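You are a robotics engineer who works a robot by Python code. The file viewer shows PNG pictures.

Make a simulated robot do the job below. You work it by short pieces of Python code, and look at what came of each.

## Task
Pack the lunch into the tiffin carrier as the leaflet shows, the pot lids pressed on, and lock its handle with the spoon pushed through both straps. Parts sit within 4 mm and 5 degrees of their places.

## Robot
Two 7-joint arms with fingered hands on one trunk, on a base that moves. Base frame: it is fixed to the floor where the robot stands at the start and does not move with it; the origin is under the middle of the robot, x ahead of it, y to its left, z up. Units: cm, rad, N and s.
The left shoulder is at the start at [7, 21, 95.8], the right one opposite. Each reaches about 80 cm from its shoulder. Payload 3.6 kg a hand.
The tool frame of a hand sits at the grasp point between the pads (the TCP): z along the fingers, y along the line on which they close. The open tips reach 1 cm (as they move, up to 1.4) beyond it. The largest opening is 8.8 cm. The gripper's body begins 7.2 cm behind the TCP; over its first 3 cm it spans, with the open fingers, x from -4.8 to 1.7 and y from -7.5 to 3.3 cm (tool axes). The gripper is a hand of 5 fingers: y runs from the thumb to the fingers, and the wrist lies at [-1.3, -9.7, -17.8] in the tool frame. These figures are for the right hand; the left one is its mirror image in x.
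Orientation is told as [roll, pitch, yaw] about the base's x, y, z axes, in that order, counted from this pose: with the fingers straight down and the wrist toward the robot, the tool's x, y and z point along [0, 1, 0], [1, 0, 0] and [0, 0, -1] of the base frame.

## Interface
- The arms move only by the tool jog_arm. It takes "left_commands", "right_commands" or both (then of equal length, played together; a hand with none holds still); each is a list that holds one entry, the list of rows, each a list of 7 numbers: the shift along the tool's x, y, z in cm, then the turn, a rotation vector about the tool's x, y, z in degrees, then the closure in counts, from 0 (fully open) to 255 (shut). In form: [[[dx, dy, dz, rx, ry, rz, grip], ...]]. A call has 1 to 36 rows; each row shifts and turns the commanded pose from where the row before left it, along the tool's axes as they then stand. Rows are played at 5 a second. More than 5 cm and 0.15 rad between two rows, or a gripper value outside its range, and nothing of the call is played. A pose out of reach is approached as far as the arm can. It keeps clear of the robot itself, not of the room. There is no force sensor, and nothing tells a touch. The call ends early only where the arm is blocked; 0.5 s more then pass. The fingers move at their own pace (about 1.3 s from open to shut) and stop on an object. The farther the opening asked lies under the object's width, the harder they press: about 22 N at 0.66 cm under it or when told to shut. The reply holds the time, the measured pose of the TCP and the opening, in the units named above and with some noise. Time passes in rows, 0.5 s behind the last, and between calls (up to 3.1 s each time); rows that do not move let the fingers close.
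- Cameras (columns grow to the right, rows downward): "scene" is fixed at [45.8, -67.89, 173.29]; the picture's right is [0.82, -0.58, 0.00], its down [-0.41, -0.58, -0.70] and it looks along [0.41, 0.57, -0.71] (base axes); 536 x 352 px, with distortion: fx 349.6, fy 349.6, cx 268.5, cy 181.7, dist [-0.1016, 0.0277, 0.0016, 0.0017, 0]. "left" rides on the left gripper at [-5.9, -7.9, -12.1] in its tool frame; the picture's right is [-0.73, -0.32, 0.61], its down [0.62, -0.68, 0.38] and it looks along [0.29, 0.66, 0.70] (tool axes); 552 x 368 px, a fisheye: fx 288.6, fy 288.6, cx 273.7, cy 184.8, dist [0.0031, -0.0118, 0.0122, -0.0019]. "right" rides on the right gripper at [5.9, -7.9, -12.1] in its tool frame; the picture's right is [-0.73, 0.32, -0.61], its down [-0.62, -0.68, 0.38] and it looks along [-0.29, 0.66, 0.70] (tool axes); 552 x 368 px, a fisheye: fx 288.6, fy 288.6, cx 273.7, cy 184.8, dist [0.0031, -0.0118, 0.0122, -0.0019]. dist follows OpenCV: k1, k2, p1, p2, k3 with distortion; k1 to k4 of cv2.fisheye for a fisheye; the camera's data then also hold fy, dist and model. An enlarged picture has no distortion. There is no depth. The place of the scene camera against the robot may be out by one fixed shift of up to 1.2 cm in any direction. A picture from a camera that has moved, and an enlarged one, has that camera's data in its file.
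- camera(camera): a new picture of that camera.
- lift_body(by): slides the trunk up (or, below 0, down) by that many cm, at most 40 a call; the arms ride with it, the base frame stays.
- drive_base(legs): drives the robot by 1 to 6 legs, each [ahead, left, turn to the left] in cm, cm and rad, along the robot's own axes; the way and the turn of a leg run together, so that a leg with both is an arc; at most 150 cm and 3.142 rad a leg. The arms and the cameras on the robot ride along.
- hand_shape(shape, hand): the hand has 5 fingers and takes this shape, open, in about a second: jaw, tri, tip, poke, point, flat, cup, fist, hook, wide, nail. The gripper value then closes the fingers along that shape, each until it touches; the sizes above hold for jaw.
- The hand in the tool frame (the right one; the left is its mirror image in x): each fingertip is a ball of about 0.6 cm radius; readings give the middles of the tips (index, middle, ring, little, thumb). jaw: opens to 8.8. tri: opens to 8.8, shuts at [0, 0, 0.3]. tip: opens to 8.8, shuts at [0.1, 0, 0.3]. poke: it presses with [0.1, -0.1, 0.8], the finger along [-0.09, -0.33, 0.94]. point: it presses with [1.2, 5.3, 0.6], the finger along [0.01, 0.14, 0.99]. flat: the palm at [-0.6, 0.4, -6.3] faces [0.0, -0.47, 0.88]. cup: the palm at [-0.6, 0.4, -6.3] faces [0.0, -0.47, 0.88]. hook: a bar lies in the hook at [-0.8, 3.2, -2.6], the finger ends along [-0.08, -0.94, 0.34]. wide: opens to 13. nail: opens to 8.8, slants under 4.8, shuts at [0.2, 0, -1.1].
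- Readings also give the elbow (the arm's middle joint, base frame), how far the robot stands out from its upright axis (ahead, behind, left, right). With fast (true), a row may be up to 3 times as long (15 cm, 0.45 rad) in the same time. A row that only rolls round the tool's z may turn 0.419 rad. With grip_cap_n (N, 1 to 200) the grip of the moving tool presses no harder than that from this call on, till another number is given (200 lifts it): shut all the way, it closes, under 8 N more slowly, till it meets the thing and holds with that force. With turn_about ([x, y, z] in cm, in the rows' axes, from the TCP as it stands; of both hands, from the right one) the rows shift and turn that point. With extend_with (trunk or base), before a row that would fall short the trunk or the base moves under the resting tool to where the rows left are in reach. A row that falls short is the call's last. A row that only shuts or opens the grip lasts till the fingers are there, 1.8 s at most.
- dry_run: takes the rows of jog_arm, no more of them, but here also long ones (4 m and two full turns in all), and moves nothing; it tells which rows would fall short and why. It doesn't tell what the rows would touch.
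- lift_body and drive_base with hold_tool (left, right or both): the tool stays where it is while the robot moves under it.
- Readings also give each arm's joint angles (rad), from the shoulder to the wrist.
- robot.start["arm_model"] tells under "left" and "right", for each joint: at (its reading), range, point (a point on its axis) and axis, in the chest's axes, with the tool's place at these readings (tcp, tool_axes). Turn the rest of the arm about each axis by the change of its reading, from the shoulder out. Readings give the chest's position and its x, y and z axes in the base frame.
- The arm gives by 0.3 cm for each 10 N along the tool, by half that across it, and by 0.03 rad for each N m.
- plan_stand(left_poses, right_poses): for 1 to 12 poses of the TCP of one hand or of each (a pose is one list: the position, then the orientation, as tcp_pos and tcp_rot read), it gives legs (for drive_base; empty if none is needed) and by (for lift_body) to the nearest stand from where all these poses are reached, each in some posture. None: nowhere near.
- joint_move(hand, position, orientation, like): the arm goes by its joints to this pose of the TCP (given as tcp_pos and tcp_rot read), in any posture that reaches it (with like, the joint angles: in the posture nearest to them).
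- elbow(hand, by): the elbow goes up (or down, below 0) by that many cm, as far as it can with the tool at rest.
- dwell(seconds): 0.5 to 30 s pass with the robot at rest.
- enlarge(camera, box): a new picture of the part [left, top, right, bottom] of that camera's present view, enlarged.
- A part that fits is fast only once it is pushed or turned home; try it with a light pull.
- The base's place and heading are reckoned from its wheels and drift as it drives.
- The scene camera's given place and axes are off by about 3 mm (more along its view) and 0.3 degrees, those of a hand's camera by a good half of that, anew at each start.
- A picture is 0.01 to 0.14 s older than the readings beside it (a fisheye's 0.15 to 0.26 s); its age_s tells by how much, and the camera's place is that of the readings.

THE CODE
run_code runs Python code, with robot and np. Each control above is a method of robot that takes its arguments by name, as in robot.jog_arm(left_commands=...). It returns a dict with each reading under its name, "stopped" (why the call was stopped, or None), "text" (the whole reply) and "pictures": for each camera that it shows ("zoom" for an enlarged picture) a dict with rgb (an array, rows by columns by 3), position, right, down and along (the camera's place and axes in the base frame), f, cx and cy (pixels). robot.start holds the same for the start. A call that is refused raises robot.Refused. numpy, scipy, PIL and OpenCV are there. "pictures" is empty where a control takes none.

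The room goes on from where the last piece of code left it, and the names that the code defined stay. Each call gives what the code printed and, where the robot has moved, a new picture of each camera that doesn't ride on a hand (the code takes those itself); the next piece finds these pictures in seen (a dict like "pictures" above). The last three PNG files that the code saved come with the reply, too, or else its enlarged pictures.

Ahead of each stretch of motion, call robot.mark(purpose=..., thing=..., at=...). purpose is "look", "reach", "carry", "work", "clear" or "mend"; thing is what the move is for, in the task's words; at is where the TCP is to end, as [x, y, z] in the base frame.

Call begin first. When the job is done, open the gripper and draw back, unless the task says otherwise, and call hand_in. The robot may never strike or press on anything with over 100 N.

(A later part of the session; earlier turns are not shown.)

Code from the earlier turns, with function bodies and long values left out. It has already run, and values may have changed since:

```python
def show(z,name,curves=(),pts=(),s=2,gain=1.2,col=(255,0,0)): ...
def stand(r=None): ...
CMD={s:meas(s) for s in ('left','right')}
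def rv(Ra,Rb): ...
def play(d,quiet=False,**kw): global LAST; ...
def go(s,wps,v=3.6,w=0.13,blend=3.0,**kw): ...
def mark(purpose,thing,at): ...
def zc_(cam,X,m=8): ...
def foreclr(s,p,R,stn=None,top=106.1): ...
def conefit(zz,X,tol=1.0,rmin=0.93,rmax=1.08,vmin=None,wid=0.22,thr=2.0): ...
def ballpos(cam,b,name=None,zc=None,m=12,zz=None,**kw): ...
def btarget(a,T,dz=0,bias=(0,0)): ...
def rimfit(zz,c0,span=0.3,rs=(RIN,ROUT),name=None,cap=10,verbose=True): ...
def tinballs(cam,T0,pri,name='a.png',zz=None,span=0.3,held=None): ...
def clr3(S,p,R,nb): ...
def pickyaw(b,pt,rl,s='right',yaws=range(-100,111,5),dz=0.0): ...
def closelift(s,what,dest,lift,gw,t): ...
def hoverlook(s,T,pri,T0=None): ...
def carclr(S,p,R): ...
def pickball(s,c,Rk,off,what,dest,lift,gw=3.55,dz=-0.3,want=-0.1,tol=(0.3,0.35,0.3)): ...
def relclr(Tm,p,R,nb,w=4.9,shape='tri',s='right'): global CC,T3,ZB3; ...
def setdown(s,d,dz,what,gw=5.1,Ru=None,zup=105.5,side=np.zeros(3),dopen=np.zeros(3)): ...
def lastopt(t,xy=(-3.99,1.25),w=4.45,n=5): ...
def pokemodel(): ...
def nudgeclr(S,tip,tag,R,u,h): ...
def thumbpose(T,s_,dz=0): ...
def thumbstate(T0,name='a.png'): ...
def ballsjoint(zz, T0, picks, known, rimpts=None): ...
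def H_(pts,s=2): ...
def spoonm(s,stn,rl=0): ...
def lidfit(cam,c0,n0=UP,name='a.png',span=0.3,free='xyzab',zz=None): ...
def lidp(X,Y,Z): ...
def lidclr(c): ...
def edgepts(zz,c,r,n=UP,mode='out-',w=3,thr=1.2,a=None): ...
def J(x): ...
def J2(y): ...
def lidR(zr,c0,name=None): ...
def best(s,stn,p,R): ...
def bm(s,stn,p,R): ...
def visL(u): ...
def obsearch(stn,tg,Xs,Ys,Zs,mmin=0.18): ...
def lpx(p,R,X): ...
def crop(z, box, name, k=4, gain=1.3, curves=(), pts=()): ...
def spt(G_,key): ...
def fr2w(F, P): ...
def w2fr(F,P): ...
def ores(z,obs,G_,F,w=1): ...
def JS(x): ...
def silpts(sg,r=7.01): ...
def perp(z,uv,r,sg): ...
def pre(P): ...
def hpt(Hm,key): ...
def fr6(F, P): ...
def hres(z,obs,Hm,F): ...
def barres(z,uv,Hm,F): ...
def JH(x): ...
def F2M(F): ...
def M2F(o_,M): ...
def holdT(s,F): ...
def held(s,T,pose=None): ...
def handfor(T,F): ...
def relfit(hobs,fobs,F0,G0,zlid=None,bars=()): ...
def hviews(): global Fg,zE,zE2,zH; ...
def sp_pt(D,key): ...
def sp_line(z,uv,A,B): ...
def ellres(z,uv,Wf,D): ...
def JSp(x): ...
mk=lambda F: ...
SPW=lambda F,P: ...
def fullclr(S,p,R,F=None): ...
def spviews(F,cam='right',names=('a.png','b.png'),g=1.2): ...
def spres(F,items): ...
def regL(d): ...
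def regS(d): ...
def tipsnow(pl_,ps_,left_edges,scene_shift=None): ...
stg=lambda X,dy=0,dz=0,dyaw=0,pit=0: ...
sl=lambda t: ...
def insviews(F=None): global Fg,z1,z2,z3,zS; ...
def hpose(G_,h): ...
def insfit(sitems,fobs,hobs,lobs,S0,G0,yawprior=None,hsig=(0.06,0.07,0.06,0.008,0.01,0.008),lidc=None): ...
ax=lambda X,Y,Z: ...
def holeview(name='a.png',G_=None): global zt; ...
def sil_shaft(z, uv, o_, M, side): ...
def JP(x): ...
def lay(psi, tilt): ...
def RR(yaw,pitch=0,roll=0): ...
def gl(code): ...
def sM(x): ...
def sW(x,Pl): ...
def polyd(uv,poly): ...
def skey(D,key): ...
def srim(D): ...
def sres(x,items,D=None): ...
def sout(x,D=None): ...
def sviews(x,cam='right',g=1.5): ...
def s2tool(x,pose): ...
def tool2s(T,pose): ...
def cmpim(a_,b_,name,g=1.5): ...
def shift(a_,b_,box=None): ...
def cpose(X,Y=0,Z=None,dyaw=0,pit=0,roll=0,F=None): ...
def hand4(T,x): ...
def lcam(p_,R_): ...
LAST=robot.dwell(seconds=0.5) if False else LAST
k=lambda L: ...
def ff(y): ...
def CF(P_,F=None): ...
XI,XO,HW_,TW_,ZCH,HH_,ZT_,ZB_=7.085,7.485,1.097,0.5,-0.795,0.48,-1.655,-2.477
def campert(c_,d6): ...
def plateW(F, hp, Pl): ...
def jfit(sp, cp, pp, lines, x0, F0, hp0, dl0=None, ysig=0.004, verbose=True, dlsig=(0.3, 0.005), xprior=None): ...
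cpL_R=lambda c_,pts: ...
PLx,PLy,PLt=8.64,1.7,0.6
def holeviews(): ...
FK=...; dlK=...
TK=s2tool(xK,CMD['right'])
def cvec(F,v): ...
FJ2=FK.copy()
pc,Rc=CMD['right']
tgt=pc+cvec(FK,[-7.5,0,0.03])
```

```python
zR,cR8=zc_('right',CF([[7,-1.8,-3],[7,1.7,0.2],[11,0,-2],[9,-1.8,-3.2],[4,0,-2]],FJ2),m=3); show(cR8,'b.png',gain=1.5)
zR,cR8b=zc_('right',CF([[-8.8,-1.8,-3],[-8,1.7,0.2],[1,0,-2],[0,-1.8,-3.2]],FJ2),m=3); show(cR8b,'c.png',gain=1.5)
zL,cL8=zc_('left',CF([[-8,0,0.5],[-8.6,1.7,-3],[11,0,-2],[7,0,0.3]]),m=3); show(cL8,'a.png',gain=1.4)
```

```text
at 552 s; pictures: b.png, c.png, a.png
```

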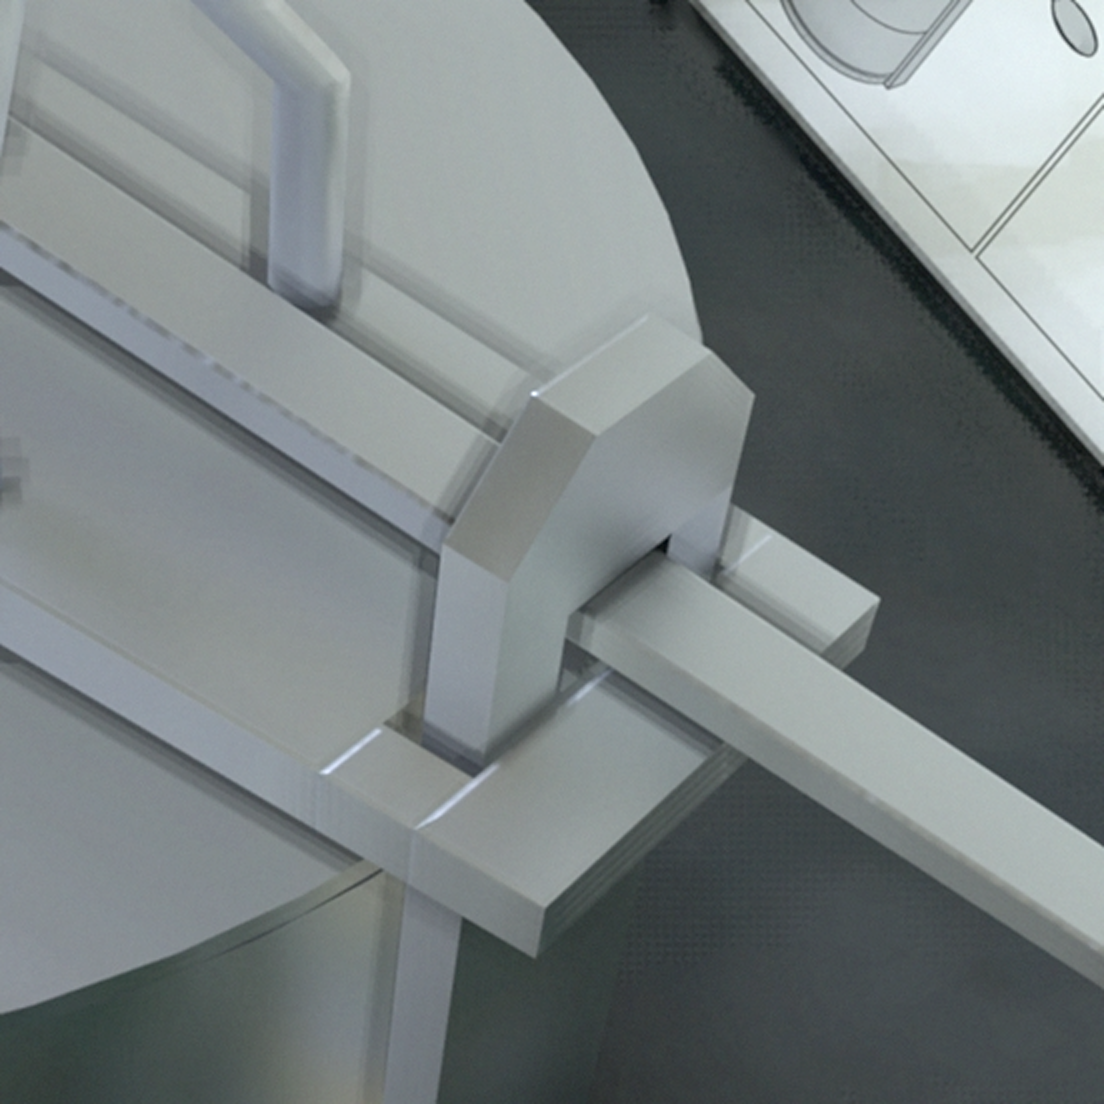

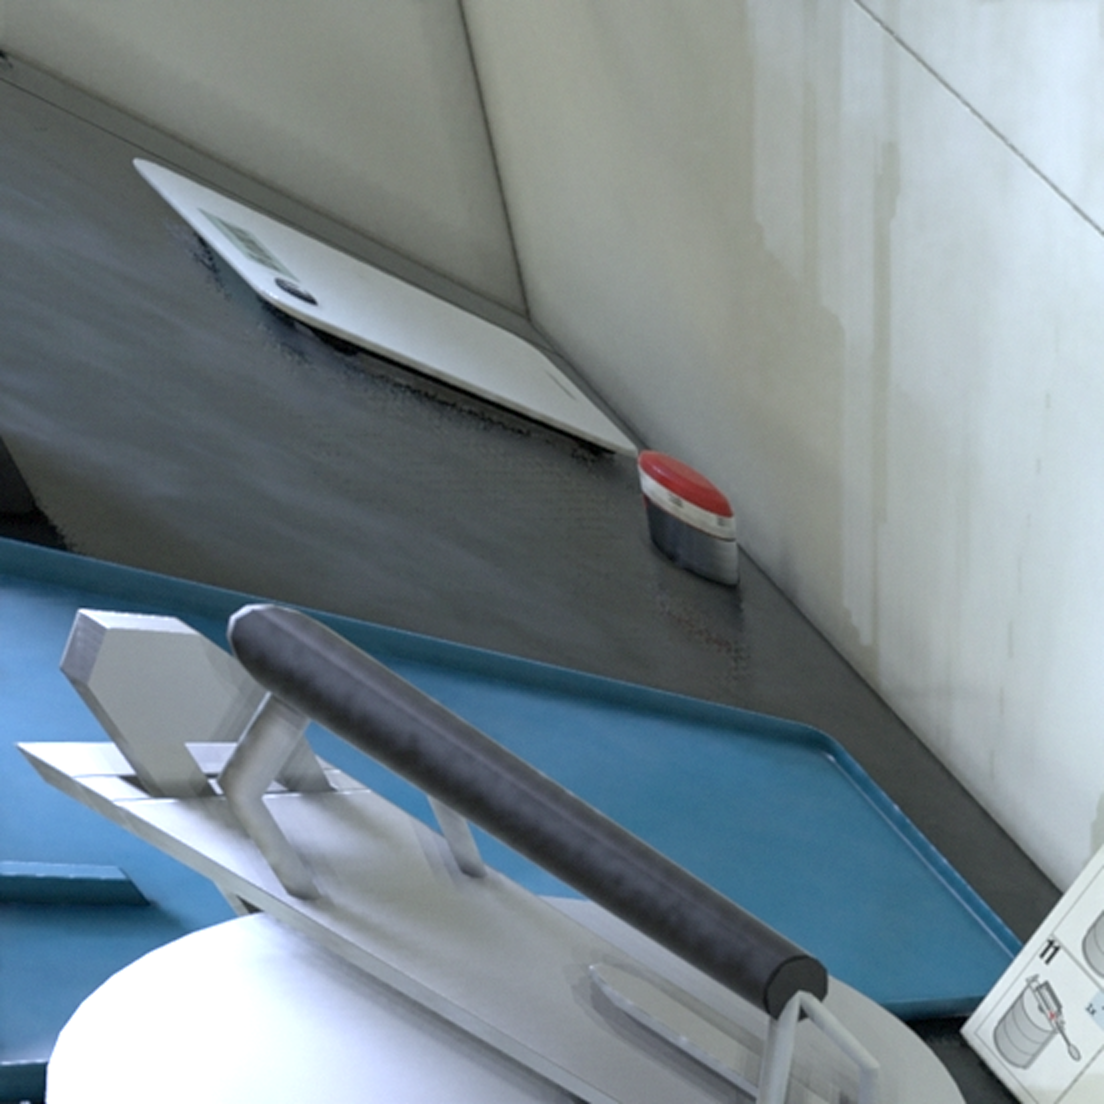

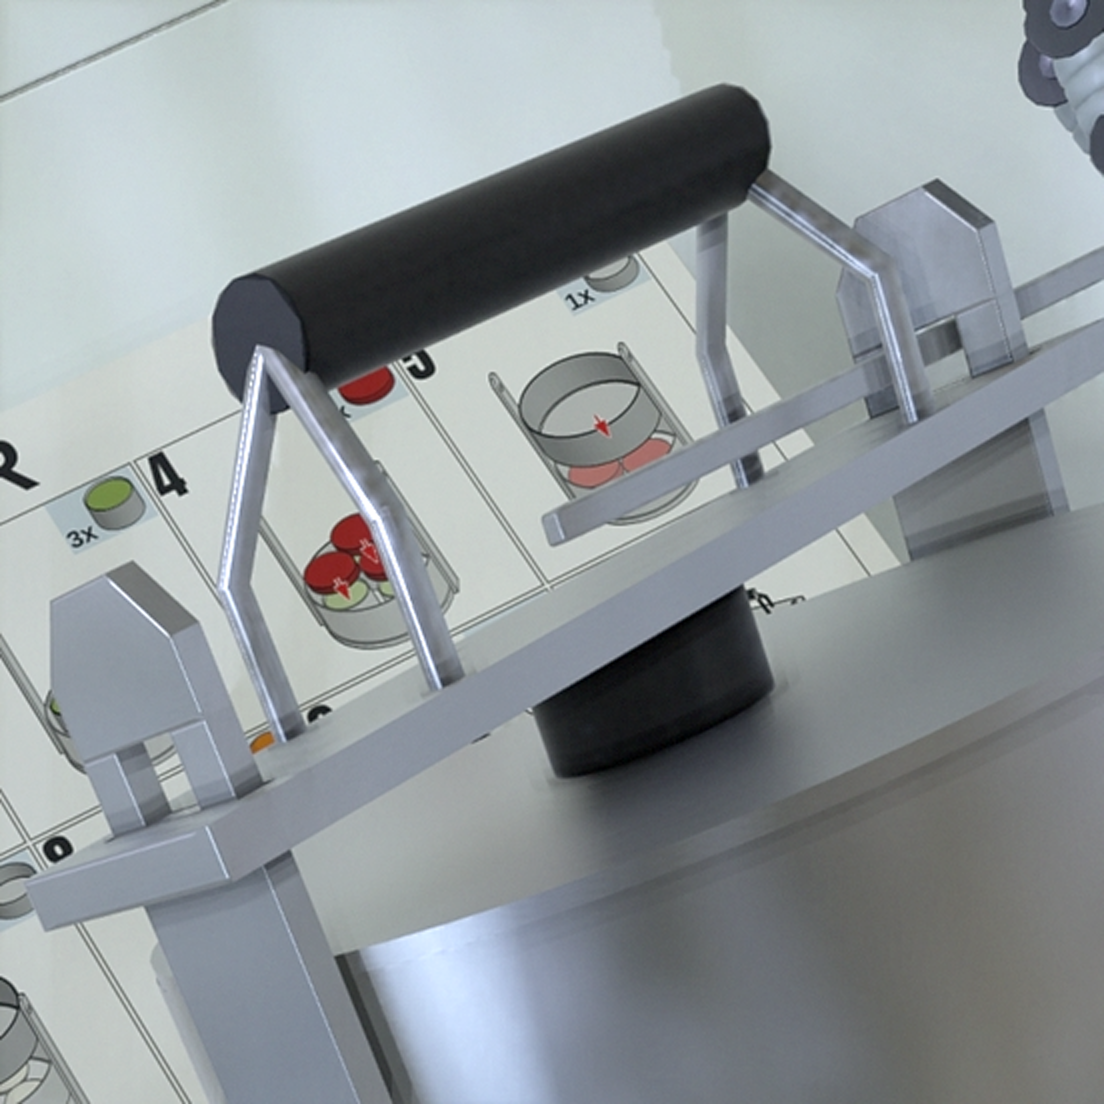

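```python
CPL8=cpL_R(cL8,[((XI,TW_,0),(853,222),.3),((XI,-TW_,0),(920,187),.6),((XO,-TW_,0),(937,178),.6),((XI,-HW_,ZCH),(981,229),.6),((XO,-HW_,ZCH),(997,221),.6),((XI,HW_,ZCH),(836,293),.4),((XI,-HH_,ZT_),(956,314),.5),
((-XO,TW_,0),(51,601),.5),((-XO,-TW_,0),(106,575),.5),((-XI,-TW_,0),(133,561),.5),((-XO,-HW_,ZCH),(171,637),.5),((-XI,-HW_,ZCH),(198,622),.5),((-XO,-HH_,ZT_),(170,731),.5),((-XO,HH_,ZT_),(116,753),.5),((-XO,-HW_,ZT_),(204,719),.4)])
CPR8=[('R',cR8,P_,uv,w_) for P_,uv,w_ in [((XI,-TW_,0),(536,394),.35),((XO,-TW_,0),(596,436),.35),((XI,TW_,0),(648,317),.3),((XO,TW_,0),(708,349),.35),((XO,HW_,ZCH),(754,393),.35),((XI,-HW_,ZCH),(444,541),.35),((XO,-HW_,ZCH),(508,583),.35),((XO,-HH_,ZT_),(568,616),.35),((XO,HH_,ZT_),(670,535),.4)]]
CPR8+=[('R',cR8b,P_,uv,w_) for P_,uv,w_ in [((-XO,-TW_,0),(78,610),.5),((-XI,-TW_,0),(105,628),.3),((-XO,-HW_,ZCH),(60,668),.5),((-XI,-HW_,ZCH),(84,687),.4),((-XO,TW_,0),(176,617),.4),((-XI,-HH_,ZT_),(185,743),.5)]]
LN8=[('R',cR8,np.array([XO,-HW_,-2.]),np.array([XO,-HW_,-20.]),[(461,918),(436,1102)],.3)]
PP8=[('L',cL8,(-PLx,PLy,0),(25,881),.4),('L',cL8,(-PLx,PLy,-PLt),(48,930),.4),('L',cL8,(-PLx,-PLy,0),(208,825),.4),('L',cL8,(-PLx,-PLy,-PLt),(230,880),.4),('R',cR8,(PLx,-PLy,0),(545,906),.25),('R',cR8,(PLx,-PLy,-PLt),(537,957),.25),('R',cR8,(PLx,PLy,0),(880,599),.25),('R',cR8b,(-PLx,-PLy,0),(16,744),.3)]
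SP8=[('R',cR8,'e','bt',[(15,120),(270,290),(500,443),(850,676),(1102,846)],.5),('R',cR8,'e','ft',[(2,225),(250,385),(750,720),(1102,953)],.25),('R',cR8,'e','fb',[(2,270),(420,541),(750,757),(1102,989)],.4),('R',cR8b,'p','ftT',[(589,966)],.4),('R',cR8b,'p','btT',[(605,963)],.4),
('L',cL8,'p','btT',[(541,517)],.5),('L',cL8,'p','ftT',[(555,513)],.4),('L',cL8,'p','fbT',[(564,541)],.4),('L',cL8,'p','bbT',[(551,545)],.5),('L',cL8,'e','bt',[(750,418),(850,370),(1102,246)],.6),('L',cL8,'e','fb',[(750,454),(860,398),(1102,281)],.6)]
x8,F8,hp8,dl8=jfit(SP8,CPL8+CPR8,PP8,LN8,tool2s(TK,CMD['right']),FK.copy(),np.array([0,0,-2.48,0,0,0.]),dl0=dlK,ysig=0.01)
T8=s2tool(x8,CMD['right']); print(T8[0],TK[0])
```

```text
F [ 87.55  26.16 106.34] 25.46 plate [ 0.01 -0.31 -2.17] [-0.62 -1.97 -0.6 ] dl [ 0.48 -0.76  0.08] [ 0.06 -0.01  0.67]
tip mid [-0.58  0.16 -1.7 ] neck mid [16.51 -0.1  -2.13] dyaw,pitch,roll [-0.89  1.44 -0.3 ] (hole middle Z -2.07)
res [ 0.2  0.2  0.1 -0.1  0.3 -0.5 -0.8 -0.1  0.1  0.1 -0.3 -0.2  0.1  0.2  0.3 -0.1  0.2 -0.2  0.4  0.4 -0.3  0.4 -0.1 -0.4  0.5  0.2  0.1 -0.8  0.6  0.   0.4
  0.3 -0.6  0.2 -0.5  0.3 -0.2 -0.6  0.2 -0.3  0.1 -0.3  0.7 -0.3  0.6  0.2 -0.2 -0.1 -0.5  0.4 -0.4  0.3 -0.4  0.7 -0.3  0.   0.4  0.4 -0.2  0.4  0.  -1.5
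 -0.5 -0.2 -0.3  0.2 -1.5  0.8 -0.1  0.3 -0.1 -1.2  0.3 -0.6  0.3 -0.4  0.4  0.3 -0.3  0.3 -0.1  0.5  0.1 -0.3  0.   0.9 -0.1  0.5  0.2  0.7  0.9 -0.6  0.6
 -0.3  0.8 -0.7  0.1  0.1  0.6  0.5  1.2  0.5  1.9  3.3 -0.8 -5.4 -1.4 -0.3 -0.4  0.1 -2.1  0.2  0.2 -0.2  1.7  1.1 -0.  -0.2 -0.4  0.3  0.1 -3.1  3.1 -1.1
 -1.7 -0.4]
[16.777 -0.023  2.294] [16.909  0.018  2.805]
at 552 s; pictures: none, as the robot has not moved
```

```python
x8,F8,hp8,dl8=jfit(SP8,CPL8+CPR8,[],LN8,tool2s(TK,CMD['right']),FK.copy(),np.array([0,0,-2.48,0,0,0.]),dl0=dlK,ysig=0.01,dlsig=(0.4,0.008))
T8=s2tool(x8,CMD['right']); print(T8[0],TK[0])
def dense(P_,n=25): 
    P_=np.array(P_,float); return np.concatenate([np.linspace(P_[i],P_[i+1],n) for i in range(len(P_)-1)])
def cmodel(F,hp=(0,0,-2.48,0,0,0)):
    cs=[]
    for X in (XI,XO,-XI,-XO):
        cs.append(fr2w(F,dense([(X,-HW_,-2.48),(X,-HW_,ZCH),(X,-TW_,0),(X,TW_,0),(X,HW_,ZCH),(X,HW_,-2.48)],10)))
        cs.append(fr2w(F,dense([(X,-HH_,ZB_),(X,-HH_,ZT_),(X,HH_,ZT_),(X,HH_,ZB_),(X,-HH_,ZB_)],8)))
    cs.append(plateW(F,np.array(hp,float),dense([(PLx,PLy,0),(PLx,-PLy,0),(-PLx,-PLy,0),(-PLx,PLy,0),(PLx,PLy,0)],60)))
    cs.append(plateW(F,np.array(hp,float),dense([(PLx,PLy,-PLt),(PLx,-PLy,-PLt),(-PLx,-PLy,-PLt),(-PLx,PLy,-PLt)],60)))
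    return cs
def smodel(x):
    o_=sout(x); return [dense(o_[0],40),dense(o_[1],40),o_[2]]
show(campert(cL8,dl8),'a.png',curves=cmodel(F8)+smodel(x8),gain=1.4)
show(cR8,'b.png',curves=cmodel(F8)+smodel(x8),gain=1.4)
show(cR8b,'c.png',curves=cmodel(F8)+smodel(x8),gain=1.4)
```

```text
F [ 87.54  26.14 106.35] 25.49 plate [ 0.   -0.   -2.48] [-0. -0.  0.] dl [ 0.56 -0.78  0.09] [ 0.07 -0.02  0.62]
tip mid [-0.58  0.16 -1.69] neck mid [16.51 -0.11 -2.13] dyaw,pitch,roll [-0.92  1.44 -0.22] (hole middle Z -2.07)
res [ 0.2  0.2  0.1 -0.1  0.3 -0.5 -0.8 -0.1  0.1  0.1 -0.3 -0.2  0.1  0.2  0.2 -0.1  0.1 -0.2  0.4  0.4 -0.3  0.4 -0.1 -0.4  0.5  0.2  0.1 -0.8  0.6  0.   0.4
  0.3 -0.6  0.3 -0.5  0.3 -0.2 -0.5  0.2 -0.2  0.1 -0.3  0.7 -0.3  0.7 -0.1 -0.  -0.3 -0.4  0.1 -0.3  0.1 -0.2  0.5 -0.1 -0.1  0.7  0.1  0.2  0.3  0.2 -1.3
 -0.4  0.  -0.2  0.4 -1.4  1.1 -0.   0.5 -0.1 -0.9  0.4 -0.3  0.4 -0.2  0.5  0.5 -0.2 -0.1 -0.2  0.4 -0.  -0.6 -0.1  0.6 -0.2  0.3  0.2  0.4  0.8 -0.1 -0.2
  0.2 -1.6  0.2  0.2 -0.1  1.   1.2 -0.  -0.2 -0.5  0.3  0.  -0.   0.  -0.  -0.   0. ]
[16.764 -0.033  2.274] [16.909  0.018  2.805]
at 552 s; pictures: a.png, b.png, c.png
```

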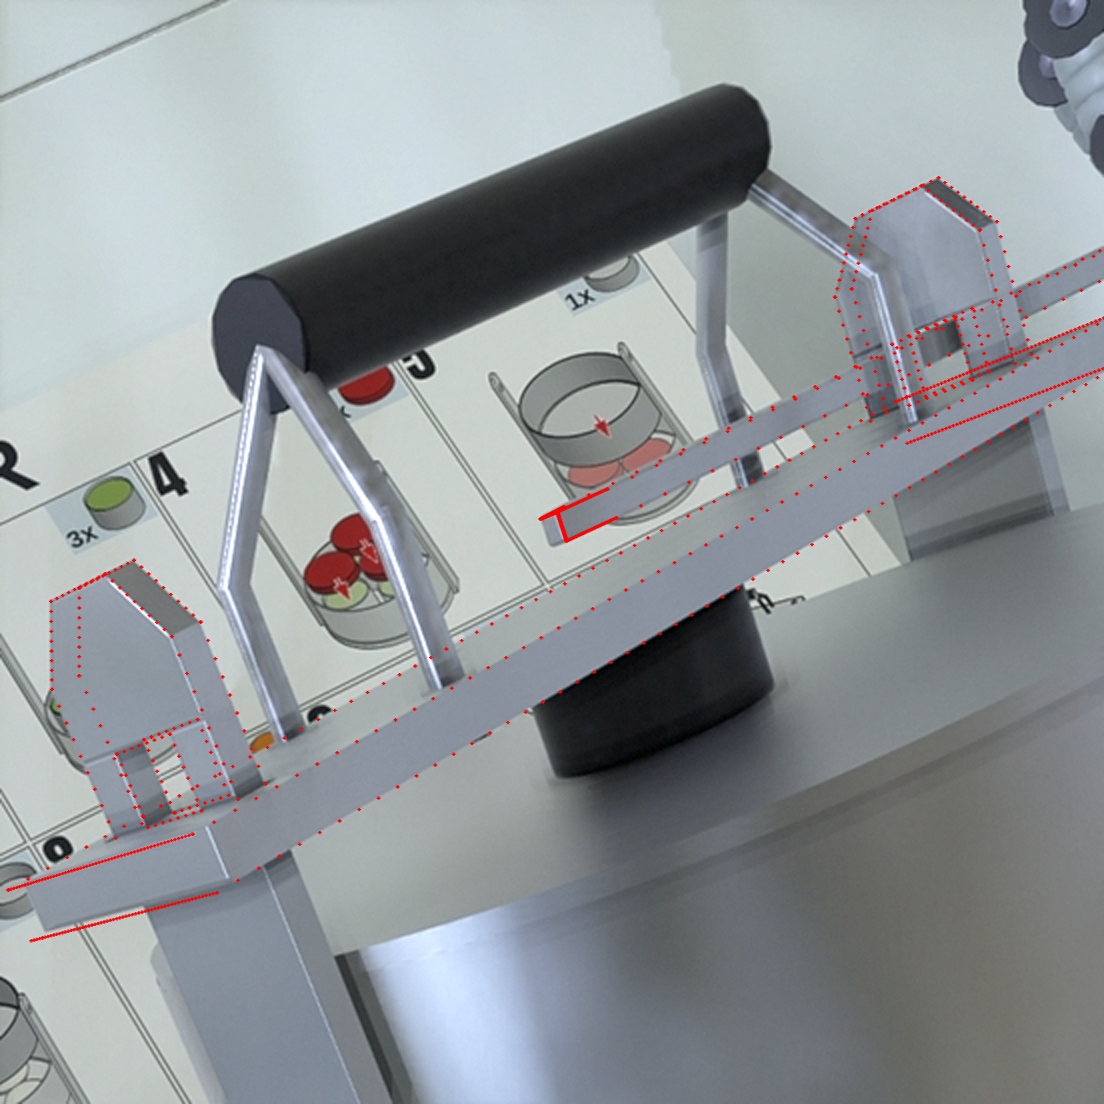

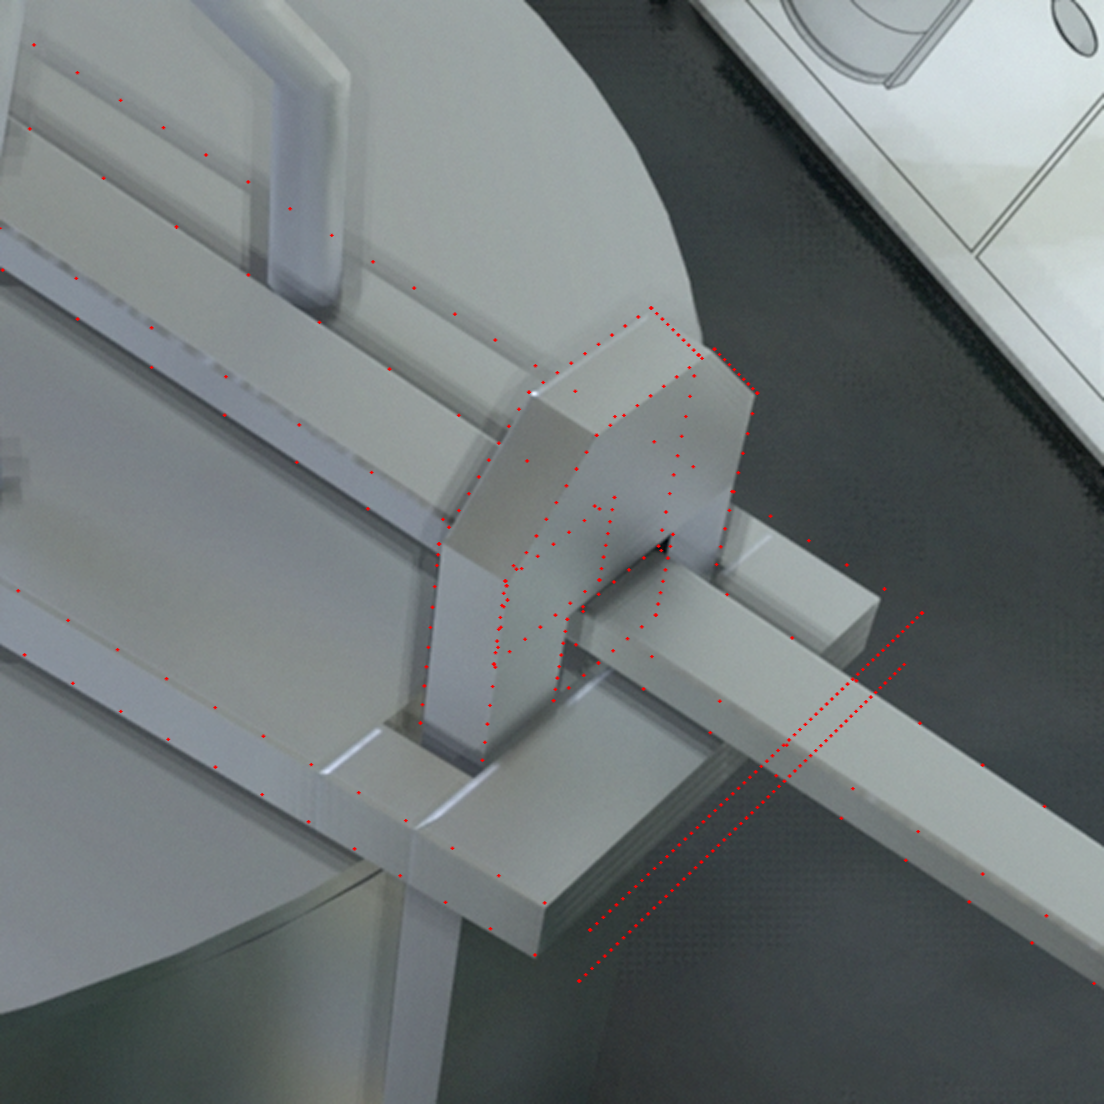

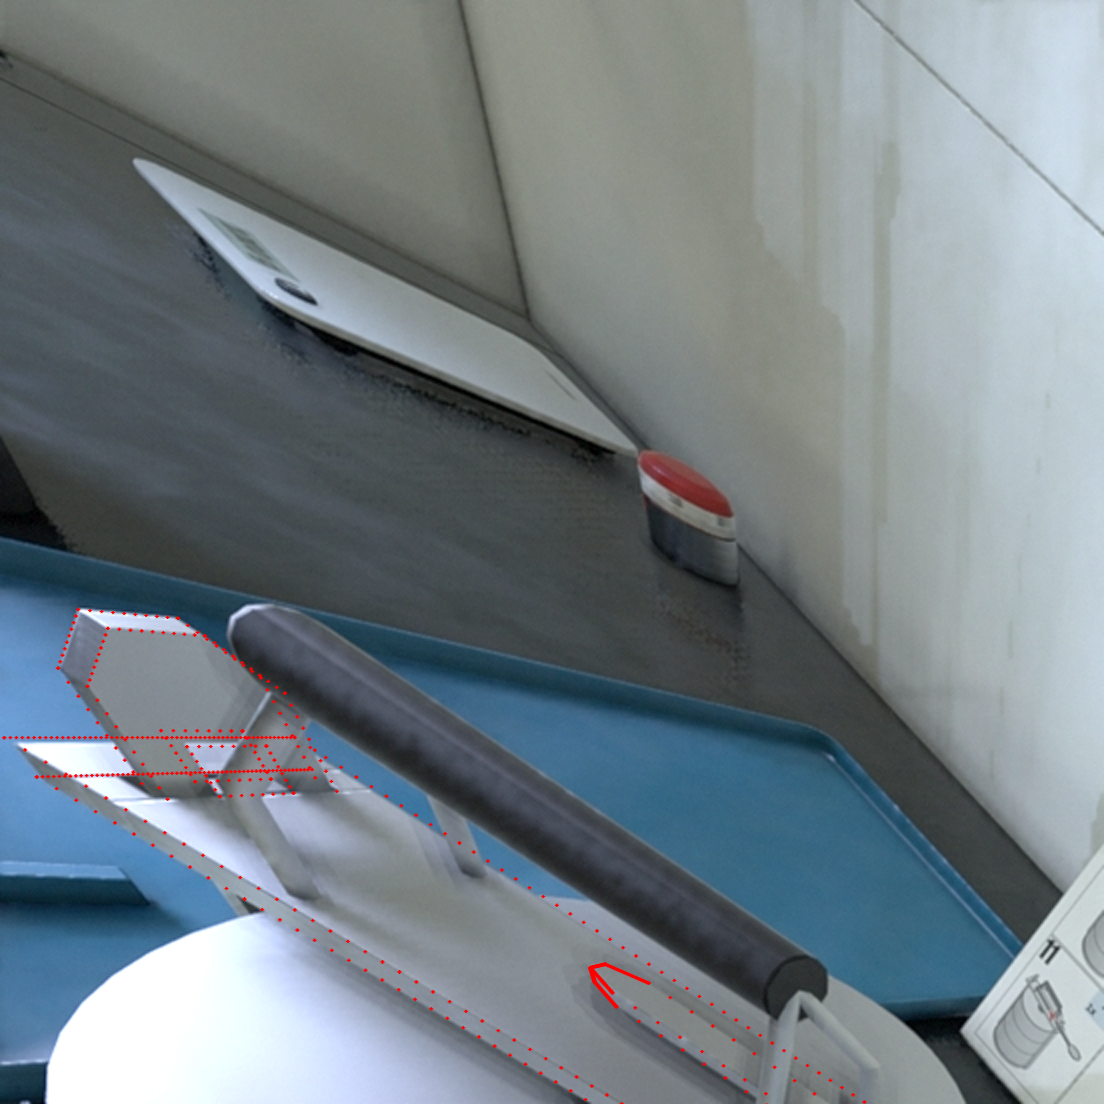

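```python
PLx=8.38
pe,Re_=hand4(T8,cpose(-6.35,0,-2.02+0.167,0,0.3,0,F=F8))
pc,Rc=CMD['right']
print(np.ravel(w2fr(F8,pe[None]))-np.ravel(w2fr(F8,pc[None])),np.degrees(rv(Rc,Re_)),bm('right',stand(),pe,Re_))
pm_,Rm_=hand4(T8,cpose(-3.0,0.02,-1.98+0.167,-0.1,0.45,0,F=F8))
mark('work','spoon through the straps',pe)
go('right',[(pm_,Rm_,255),(pe,Re_,255)],v=1.0,w=0.05,blend=0.5)
print(LAST['right_fingertips'])
```

```text
[-5.769  0.11   0.011] [ 0.375 -1.076 -0.953] 0.37525309102008464
t 553.9 stopped None chest [34.49, 42.12, 122.46]
  right [92.03, 16.41, 104.36] [8.4, -4.0, 26.2] w 0.13 q [1.71, 1.28, -1.78, 1.76, 1.64, -0.76, 0.15] elb [58.11, -4.83, 123.44]
  lag [-0.2  -0.27  0.01] [0.2  0.04 0.31]
[[0.84, 0.52, 0.41], [-0.77, 0.52, 0.41], [-2.17, -0.31, -5.47], [-3.1, -0.52, -5.96], [0.04, -1.0, 0.26]]
at 554 s; pictures: scene
```

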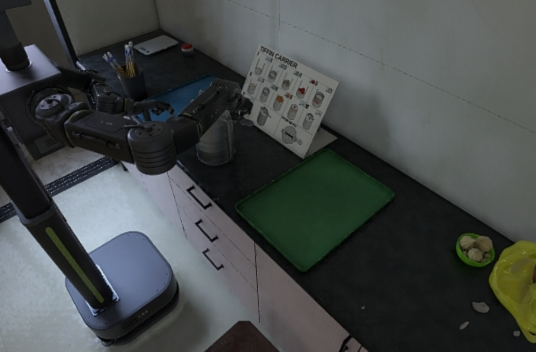

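```python
FJ2=F8.copy()
def leftviews():
    zR,a_=zc_('right',CF([[-8.6,-1.8,-3],[-7.5,1.5,0.2],[-3,0,-2],[-3,-1.8,-3.2]],FJ2),m=3); show(a_,'b.png',gain=1.4)
    zR,b_=zc_('right',CF([[5,-1.8,-3],[7,1.7,0.2],[13,0,-2],[9,-2.5,-3.2]],FJ2),m=3); show(b_,'c.png',gain=1.5)
    zL,c_=zc_('left',CF([[-9,-1.7,-3.2],[-9.5,1.7,-3.2],[-7,0,0.3],[0,0,-2]]),m=3); show(c_,'a.png',gain=1.4)
    return a_,b_,c_
cRa9,cRb9,cL9=leftviews()
```

```text
at 554 s; pictures: b.png, c.png, a.png
```

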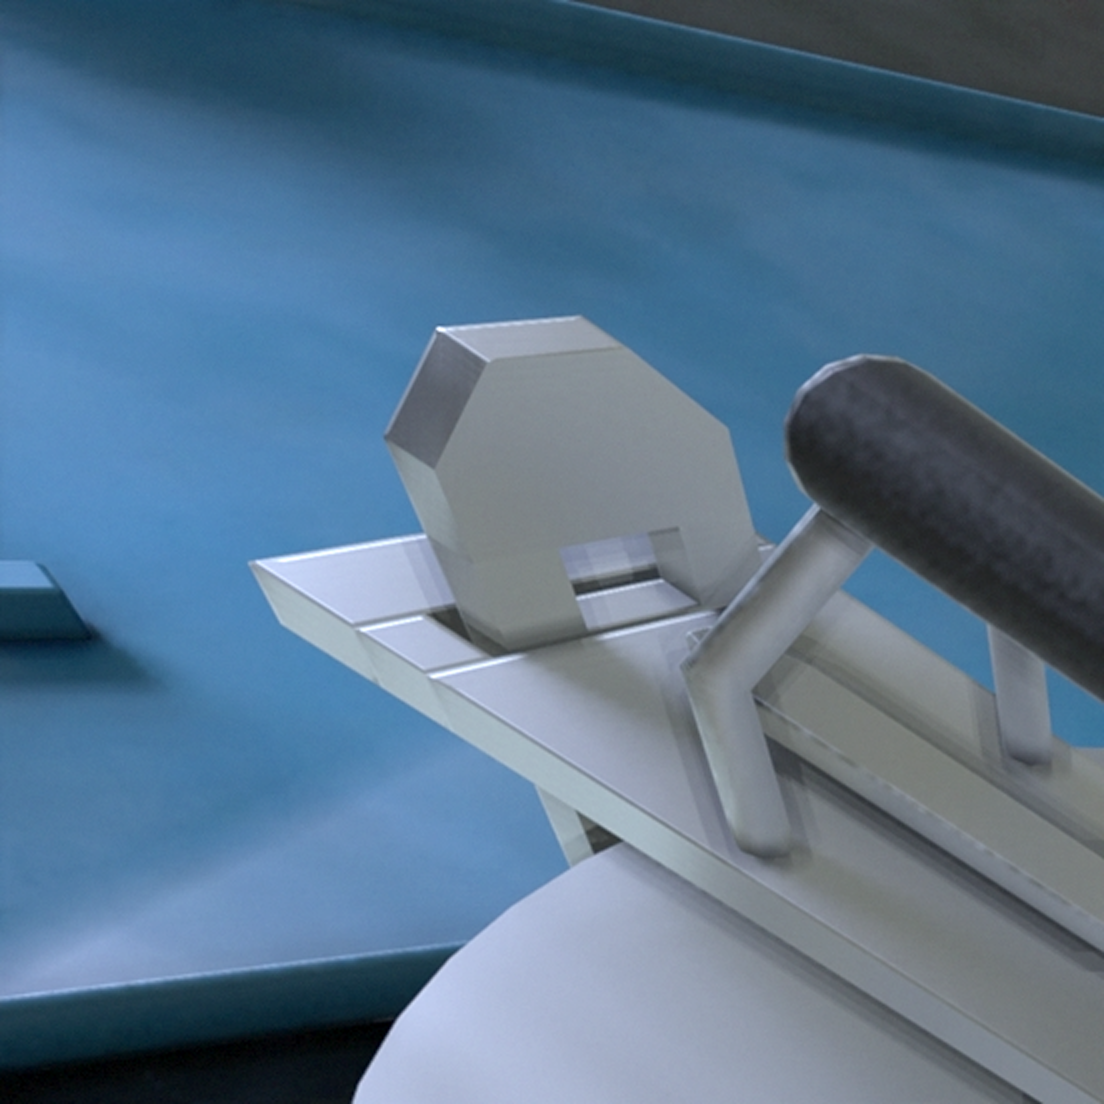

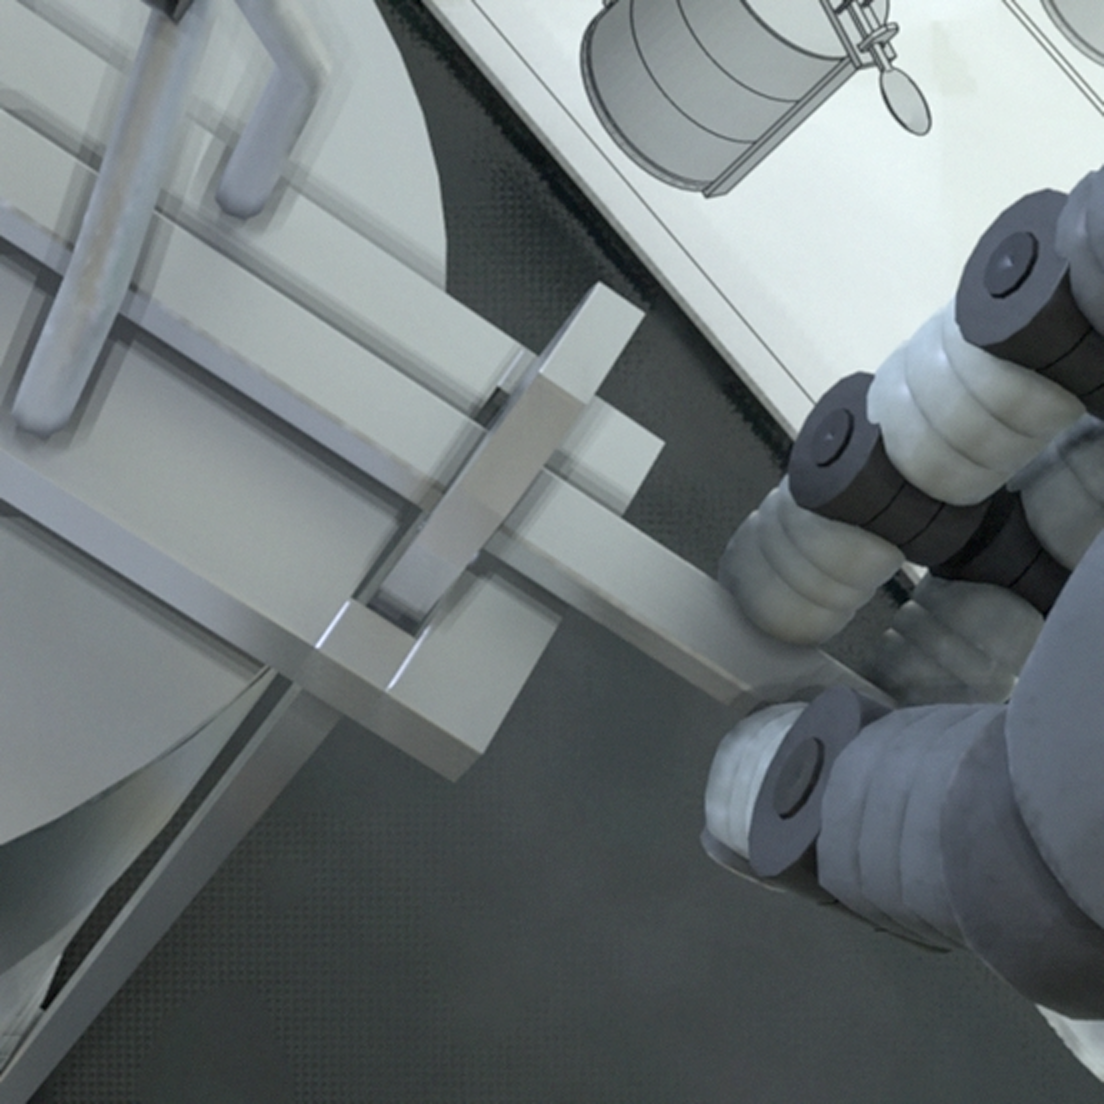

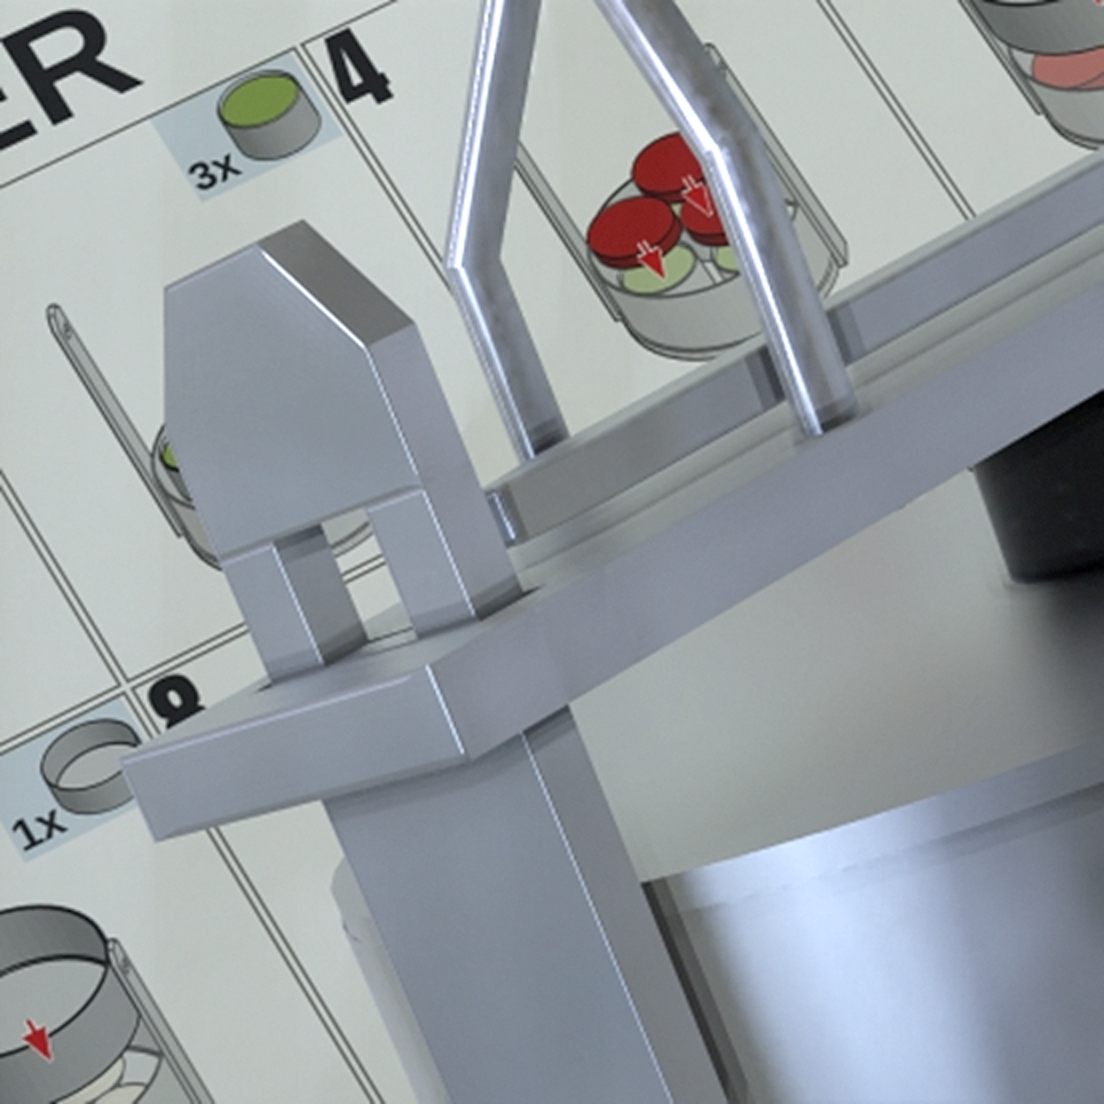

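```python
CPL9=cpL_R(cL9,[((-XO,TW_,0),(164,289),.4),((-XO,-TW_,0),(259,245),.4),((-XI,-TW_,0),(303,220),.4),((-XO,-HW_,ZCH),(367,349),.4),((-XI,-HW_,ZCH),(415,324),.4),((-XO,-HH_,ZT_),(367,510),.4),((-XO,HH_,ZT_),(273,543),.4),((-XO,-HW_,ZT_),(423,488),.3),((-XO,HW_,ZT_),(222,560),.3)])
CPR9=[('R',cRa9,P_,uv,w_) for P_,uv,w_ in [((-XO,-TW_,0),(438,327),.4),((-XI,-TW_,0),(489,362),.4),((-XO,TW_,0),(581,316),.4),((-XI,TW_,0),(624,346),.3),((-XO,-HW_,ZCH),(385,436),.4),((-XI,-HW_,ZCH),(435,469),.4),((-XI,HW_,ZCH),(728,429),.4),((-XI,-HH_,ZT_),(559,547),.5),((-XI,HH_,ZT_),(680,526),.5),((-XO,HH_,ZB_),(662,578),.2)]]
CPR9+=[('R',cRb9,P_,uv,w_) for P_,uv,w_ in [((XI,TW_,0),(597,283),.4),((XO,TW_,0),(645,312),.4),((XI,-TW_,0),(539,372),.4),((XO,-TW_,0),(585,404),.4),((XI,-HW_,ZCH),(458,488),.3),((XO,-HW_,ZCH),(505,520),.3)]]
SP9=[('R',cRa9,'p','ftT',[(686,634)],.3),('R',cRa9,'e','bt',[(1000,789),(1102,858)],.4),('R',cRa9,'e','ft',[(1000,860),(1102,930)],.3),('R',cRa9,'e','fb',[(800,757),(1000,892),(1102,962)],.4),
('R',cRb9,'e','bt',[(160,209),(480,424),(550,470),(715,580)],.5),('R',cRb9,'e','fb',[(2,237),(130,319),(420,508),(600,623),(725,706)],.5),('R',cRb9,'b',None,[(1036,1007),(1060,1038),(1102,1082)],.3),
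('L',cL9,'p','ftT',[(497,490)],.3),('L',cL9,'p','fbT',[(518,543)],.3),('L',cL9,'e','bt',[(600,419),(750,338),(900,257),(1102,147)],.5),('L',cL9,'e','fb',[(650,476),(780,403),(950,311),(1102,228)],.4)]
x9,F9,hp9,dl9=jfit(SP9,CPL9+CPR9,[],[],tool2s(T8,CMD['right']),F8.copy(),np.array([0,0,-2.48,0,0,0.]),dl0=dl8,ysig=0.01,dlsig=(0.3,0.004))
T9=s2tool(x9,CMD['right']); print(T9[0],T8[0])
pc,Rc=CMD['right']
for t_ in (0,1,4): print('finger',np.round(np.ravel(w2fr(F9,(pc+Rc@LAST['right_fingertips'][t_])[None])),2))
show(campert(cL9,dl9),'a.png',curves=cmodel(F9)+smodel(x9),gain=1.4)
show(cRa9,'b.png',curves=cmodel(F9)+smodel(x9),gain=1.4)
```

```text
F [ 87.62  26.25 106.28] 25.19 plate [-0.    0.   -2.48] [-0.  0. -0.] dl [ 0.52 -0.64  0.14] [0.11 0.01 0.63]
tip mid [-6.3  -0.14 -2.1 ] neck mid [10.8   0.   -2.14] dyaw,pitch,roll [ 0.48  0.14 -5.4 ] (hole middle Z -2.07)
res [-0.4  0.1  0.   0.3 -0.7 -0.2  0.   1.   1.6 -0.6  0.1  0.   0.2 -0.1 -0.2  0.  -0.3  0.2  1.   0.3 -0.7  0.3 -0.  -0.3 -0.1  0.1  0.  -0.1 -0.3 -0.1 -0.3
  0.1  0.3  0.3 -0.2 -0.7 -0.3  0.2  0.1 -0.1 -0.1 -0.  -0.  -0.7  0.1  0.5 -0.   0.1  0.1  0.   0.3 -0.7 -0.2 -0.4 -0.   0.4 -0.5  1.1  0.1 -0.9  0.1 -0.4
  0.4  0.7 -0.3  0.2  1.1  0.5  0.6  0.1  0.1  0.4 -0.7  0.1 -0.1 -0.4 -0.1  0.3  0.2 -0.6 -0.2 -0.3 -0.1 -0.1  0.5  0.2  0.2  0.1  0.  -0.5 -0.5  0.1  0.2
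 -0.1 -0.   0.   0.  -0.   0.  -0. ]
[16.755 -0.043  2.426] [16.764 -0.033  2.274]
finger [ 9.73  0.62 -2.18]
finger [11.32  0.65 -2.41]
finger [10.56 -0.89 -2.25]
at 554 s; pictures: a.png, b.png
```

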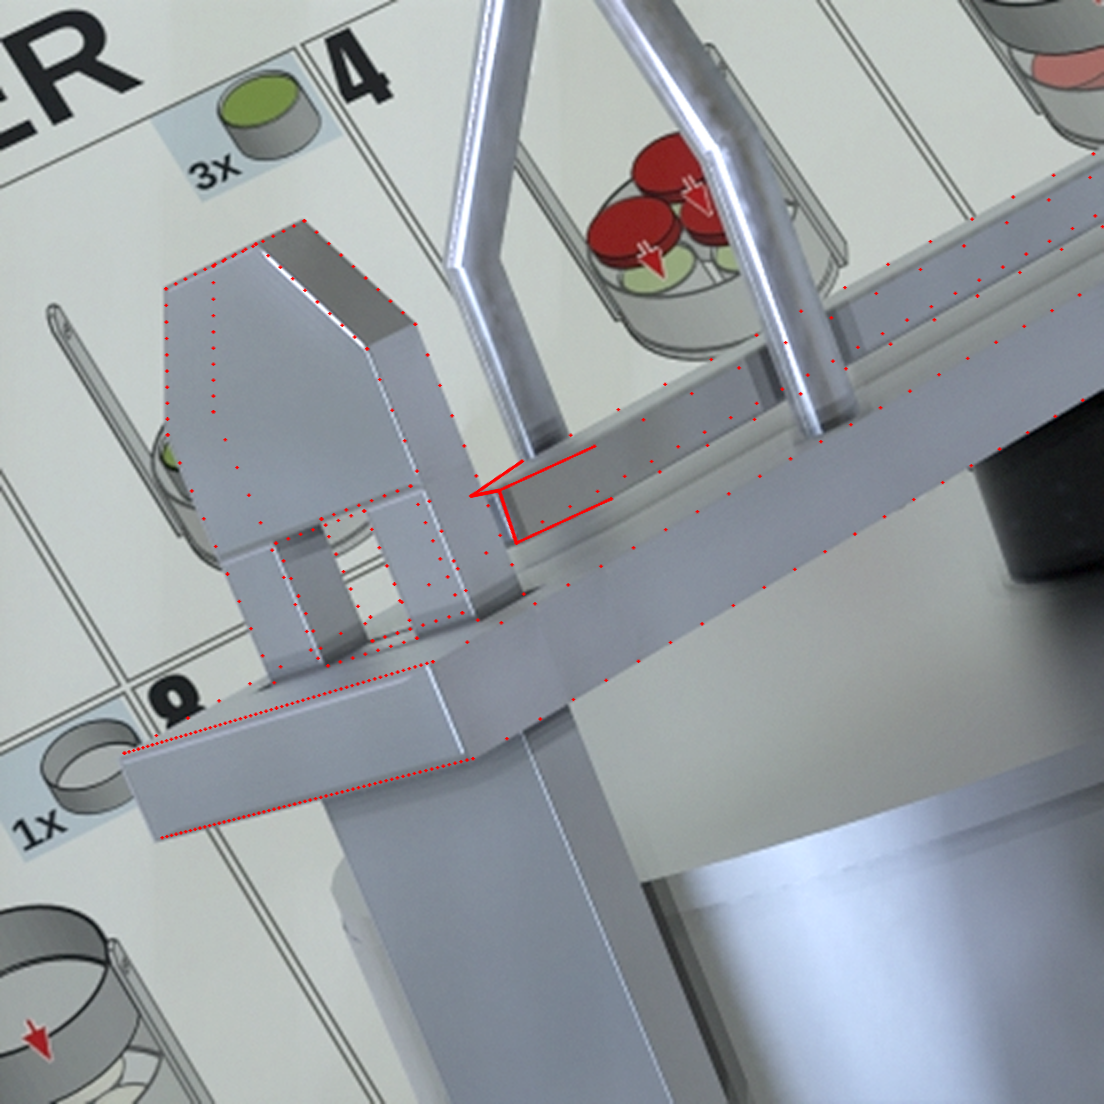

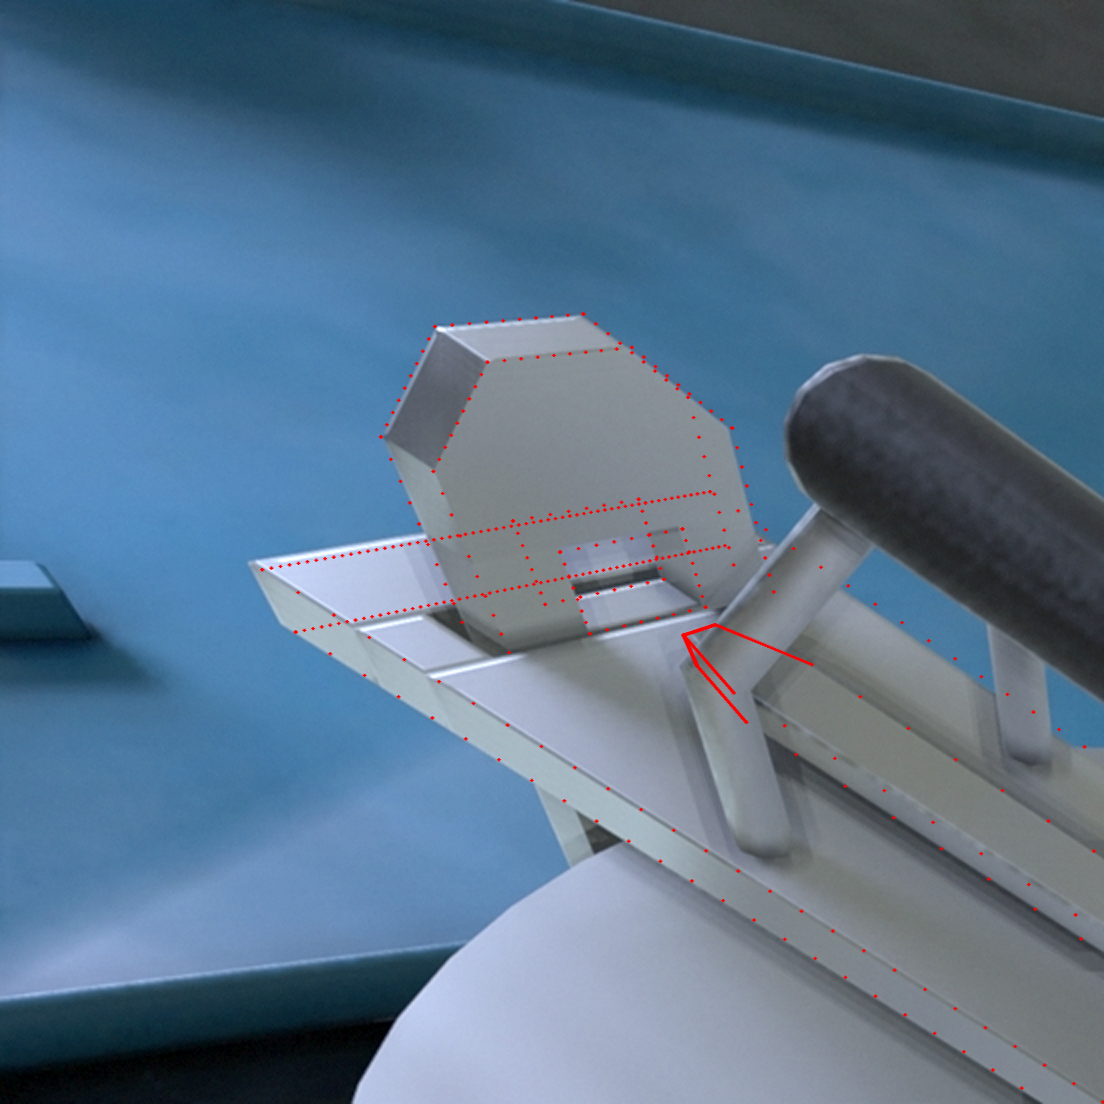

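```python
pe,Re_=hand4(T9,np.r_[cpose(-7.42,-0.02,-2.03+0.167,0.06,-0.3,0,F=F9)[:5],x9[5]])
pc,Rc=CMD['right']
print(np.ravel(w2fr(F9,pe[None]))-np.ravel(w2fr(F9,pc[None])),np.degrees(rv(Rc,Re_)))
mark('work','spoon through the straps',pe)
play({'right':[(pc+0.3*(pe-pc)+[0,0,0.08],Re_,255),(pc+0.7*(pe-pc)+[0,0,0.05],Re_,255),(pe,Re_,255)]})
print(LAST['right_fingertips'])
```

```text
[-1.118  0.013  0.203] [-0.052 -0.464  0.381]
t 555.2 stopped None chest [34.5, 42.13, 122.46]
  right [91.74, 17.5, 104.56] [8.1, -4.1, 25.6] w 0.13 q [1.71, 1.28, -1.78, 1.8, 1.58, -0.76, 0.22] elb [58.11, -4.83, 123.44]
  lag [-0.03 -0.19  0.01] [ 0.33 -0.03  0.07]
[[0.84, 0.52, 0.41], [-0.77, 0.52, 0.41], [-2.17, -0.31, -5.47], [-3.1, -0.52, -5.96], [0.04, -1.0, 0.26]]
at 555 s; pictures: scene
```

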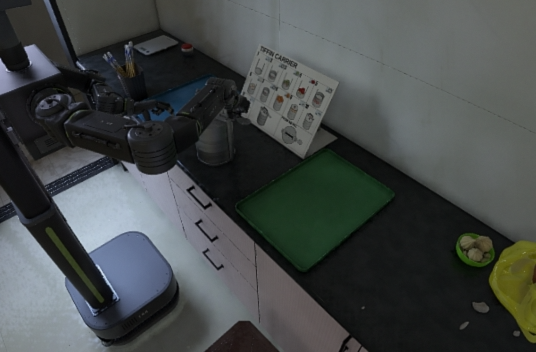

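```python
FJ2=F9.copy()
cRa10,cRb10,cL10=leftviews()
```

```text
at 555 s; pictures: b.png, c.png, a.png
```

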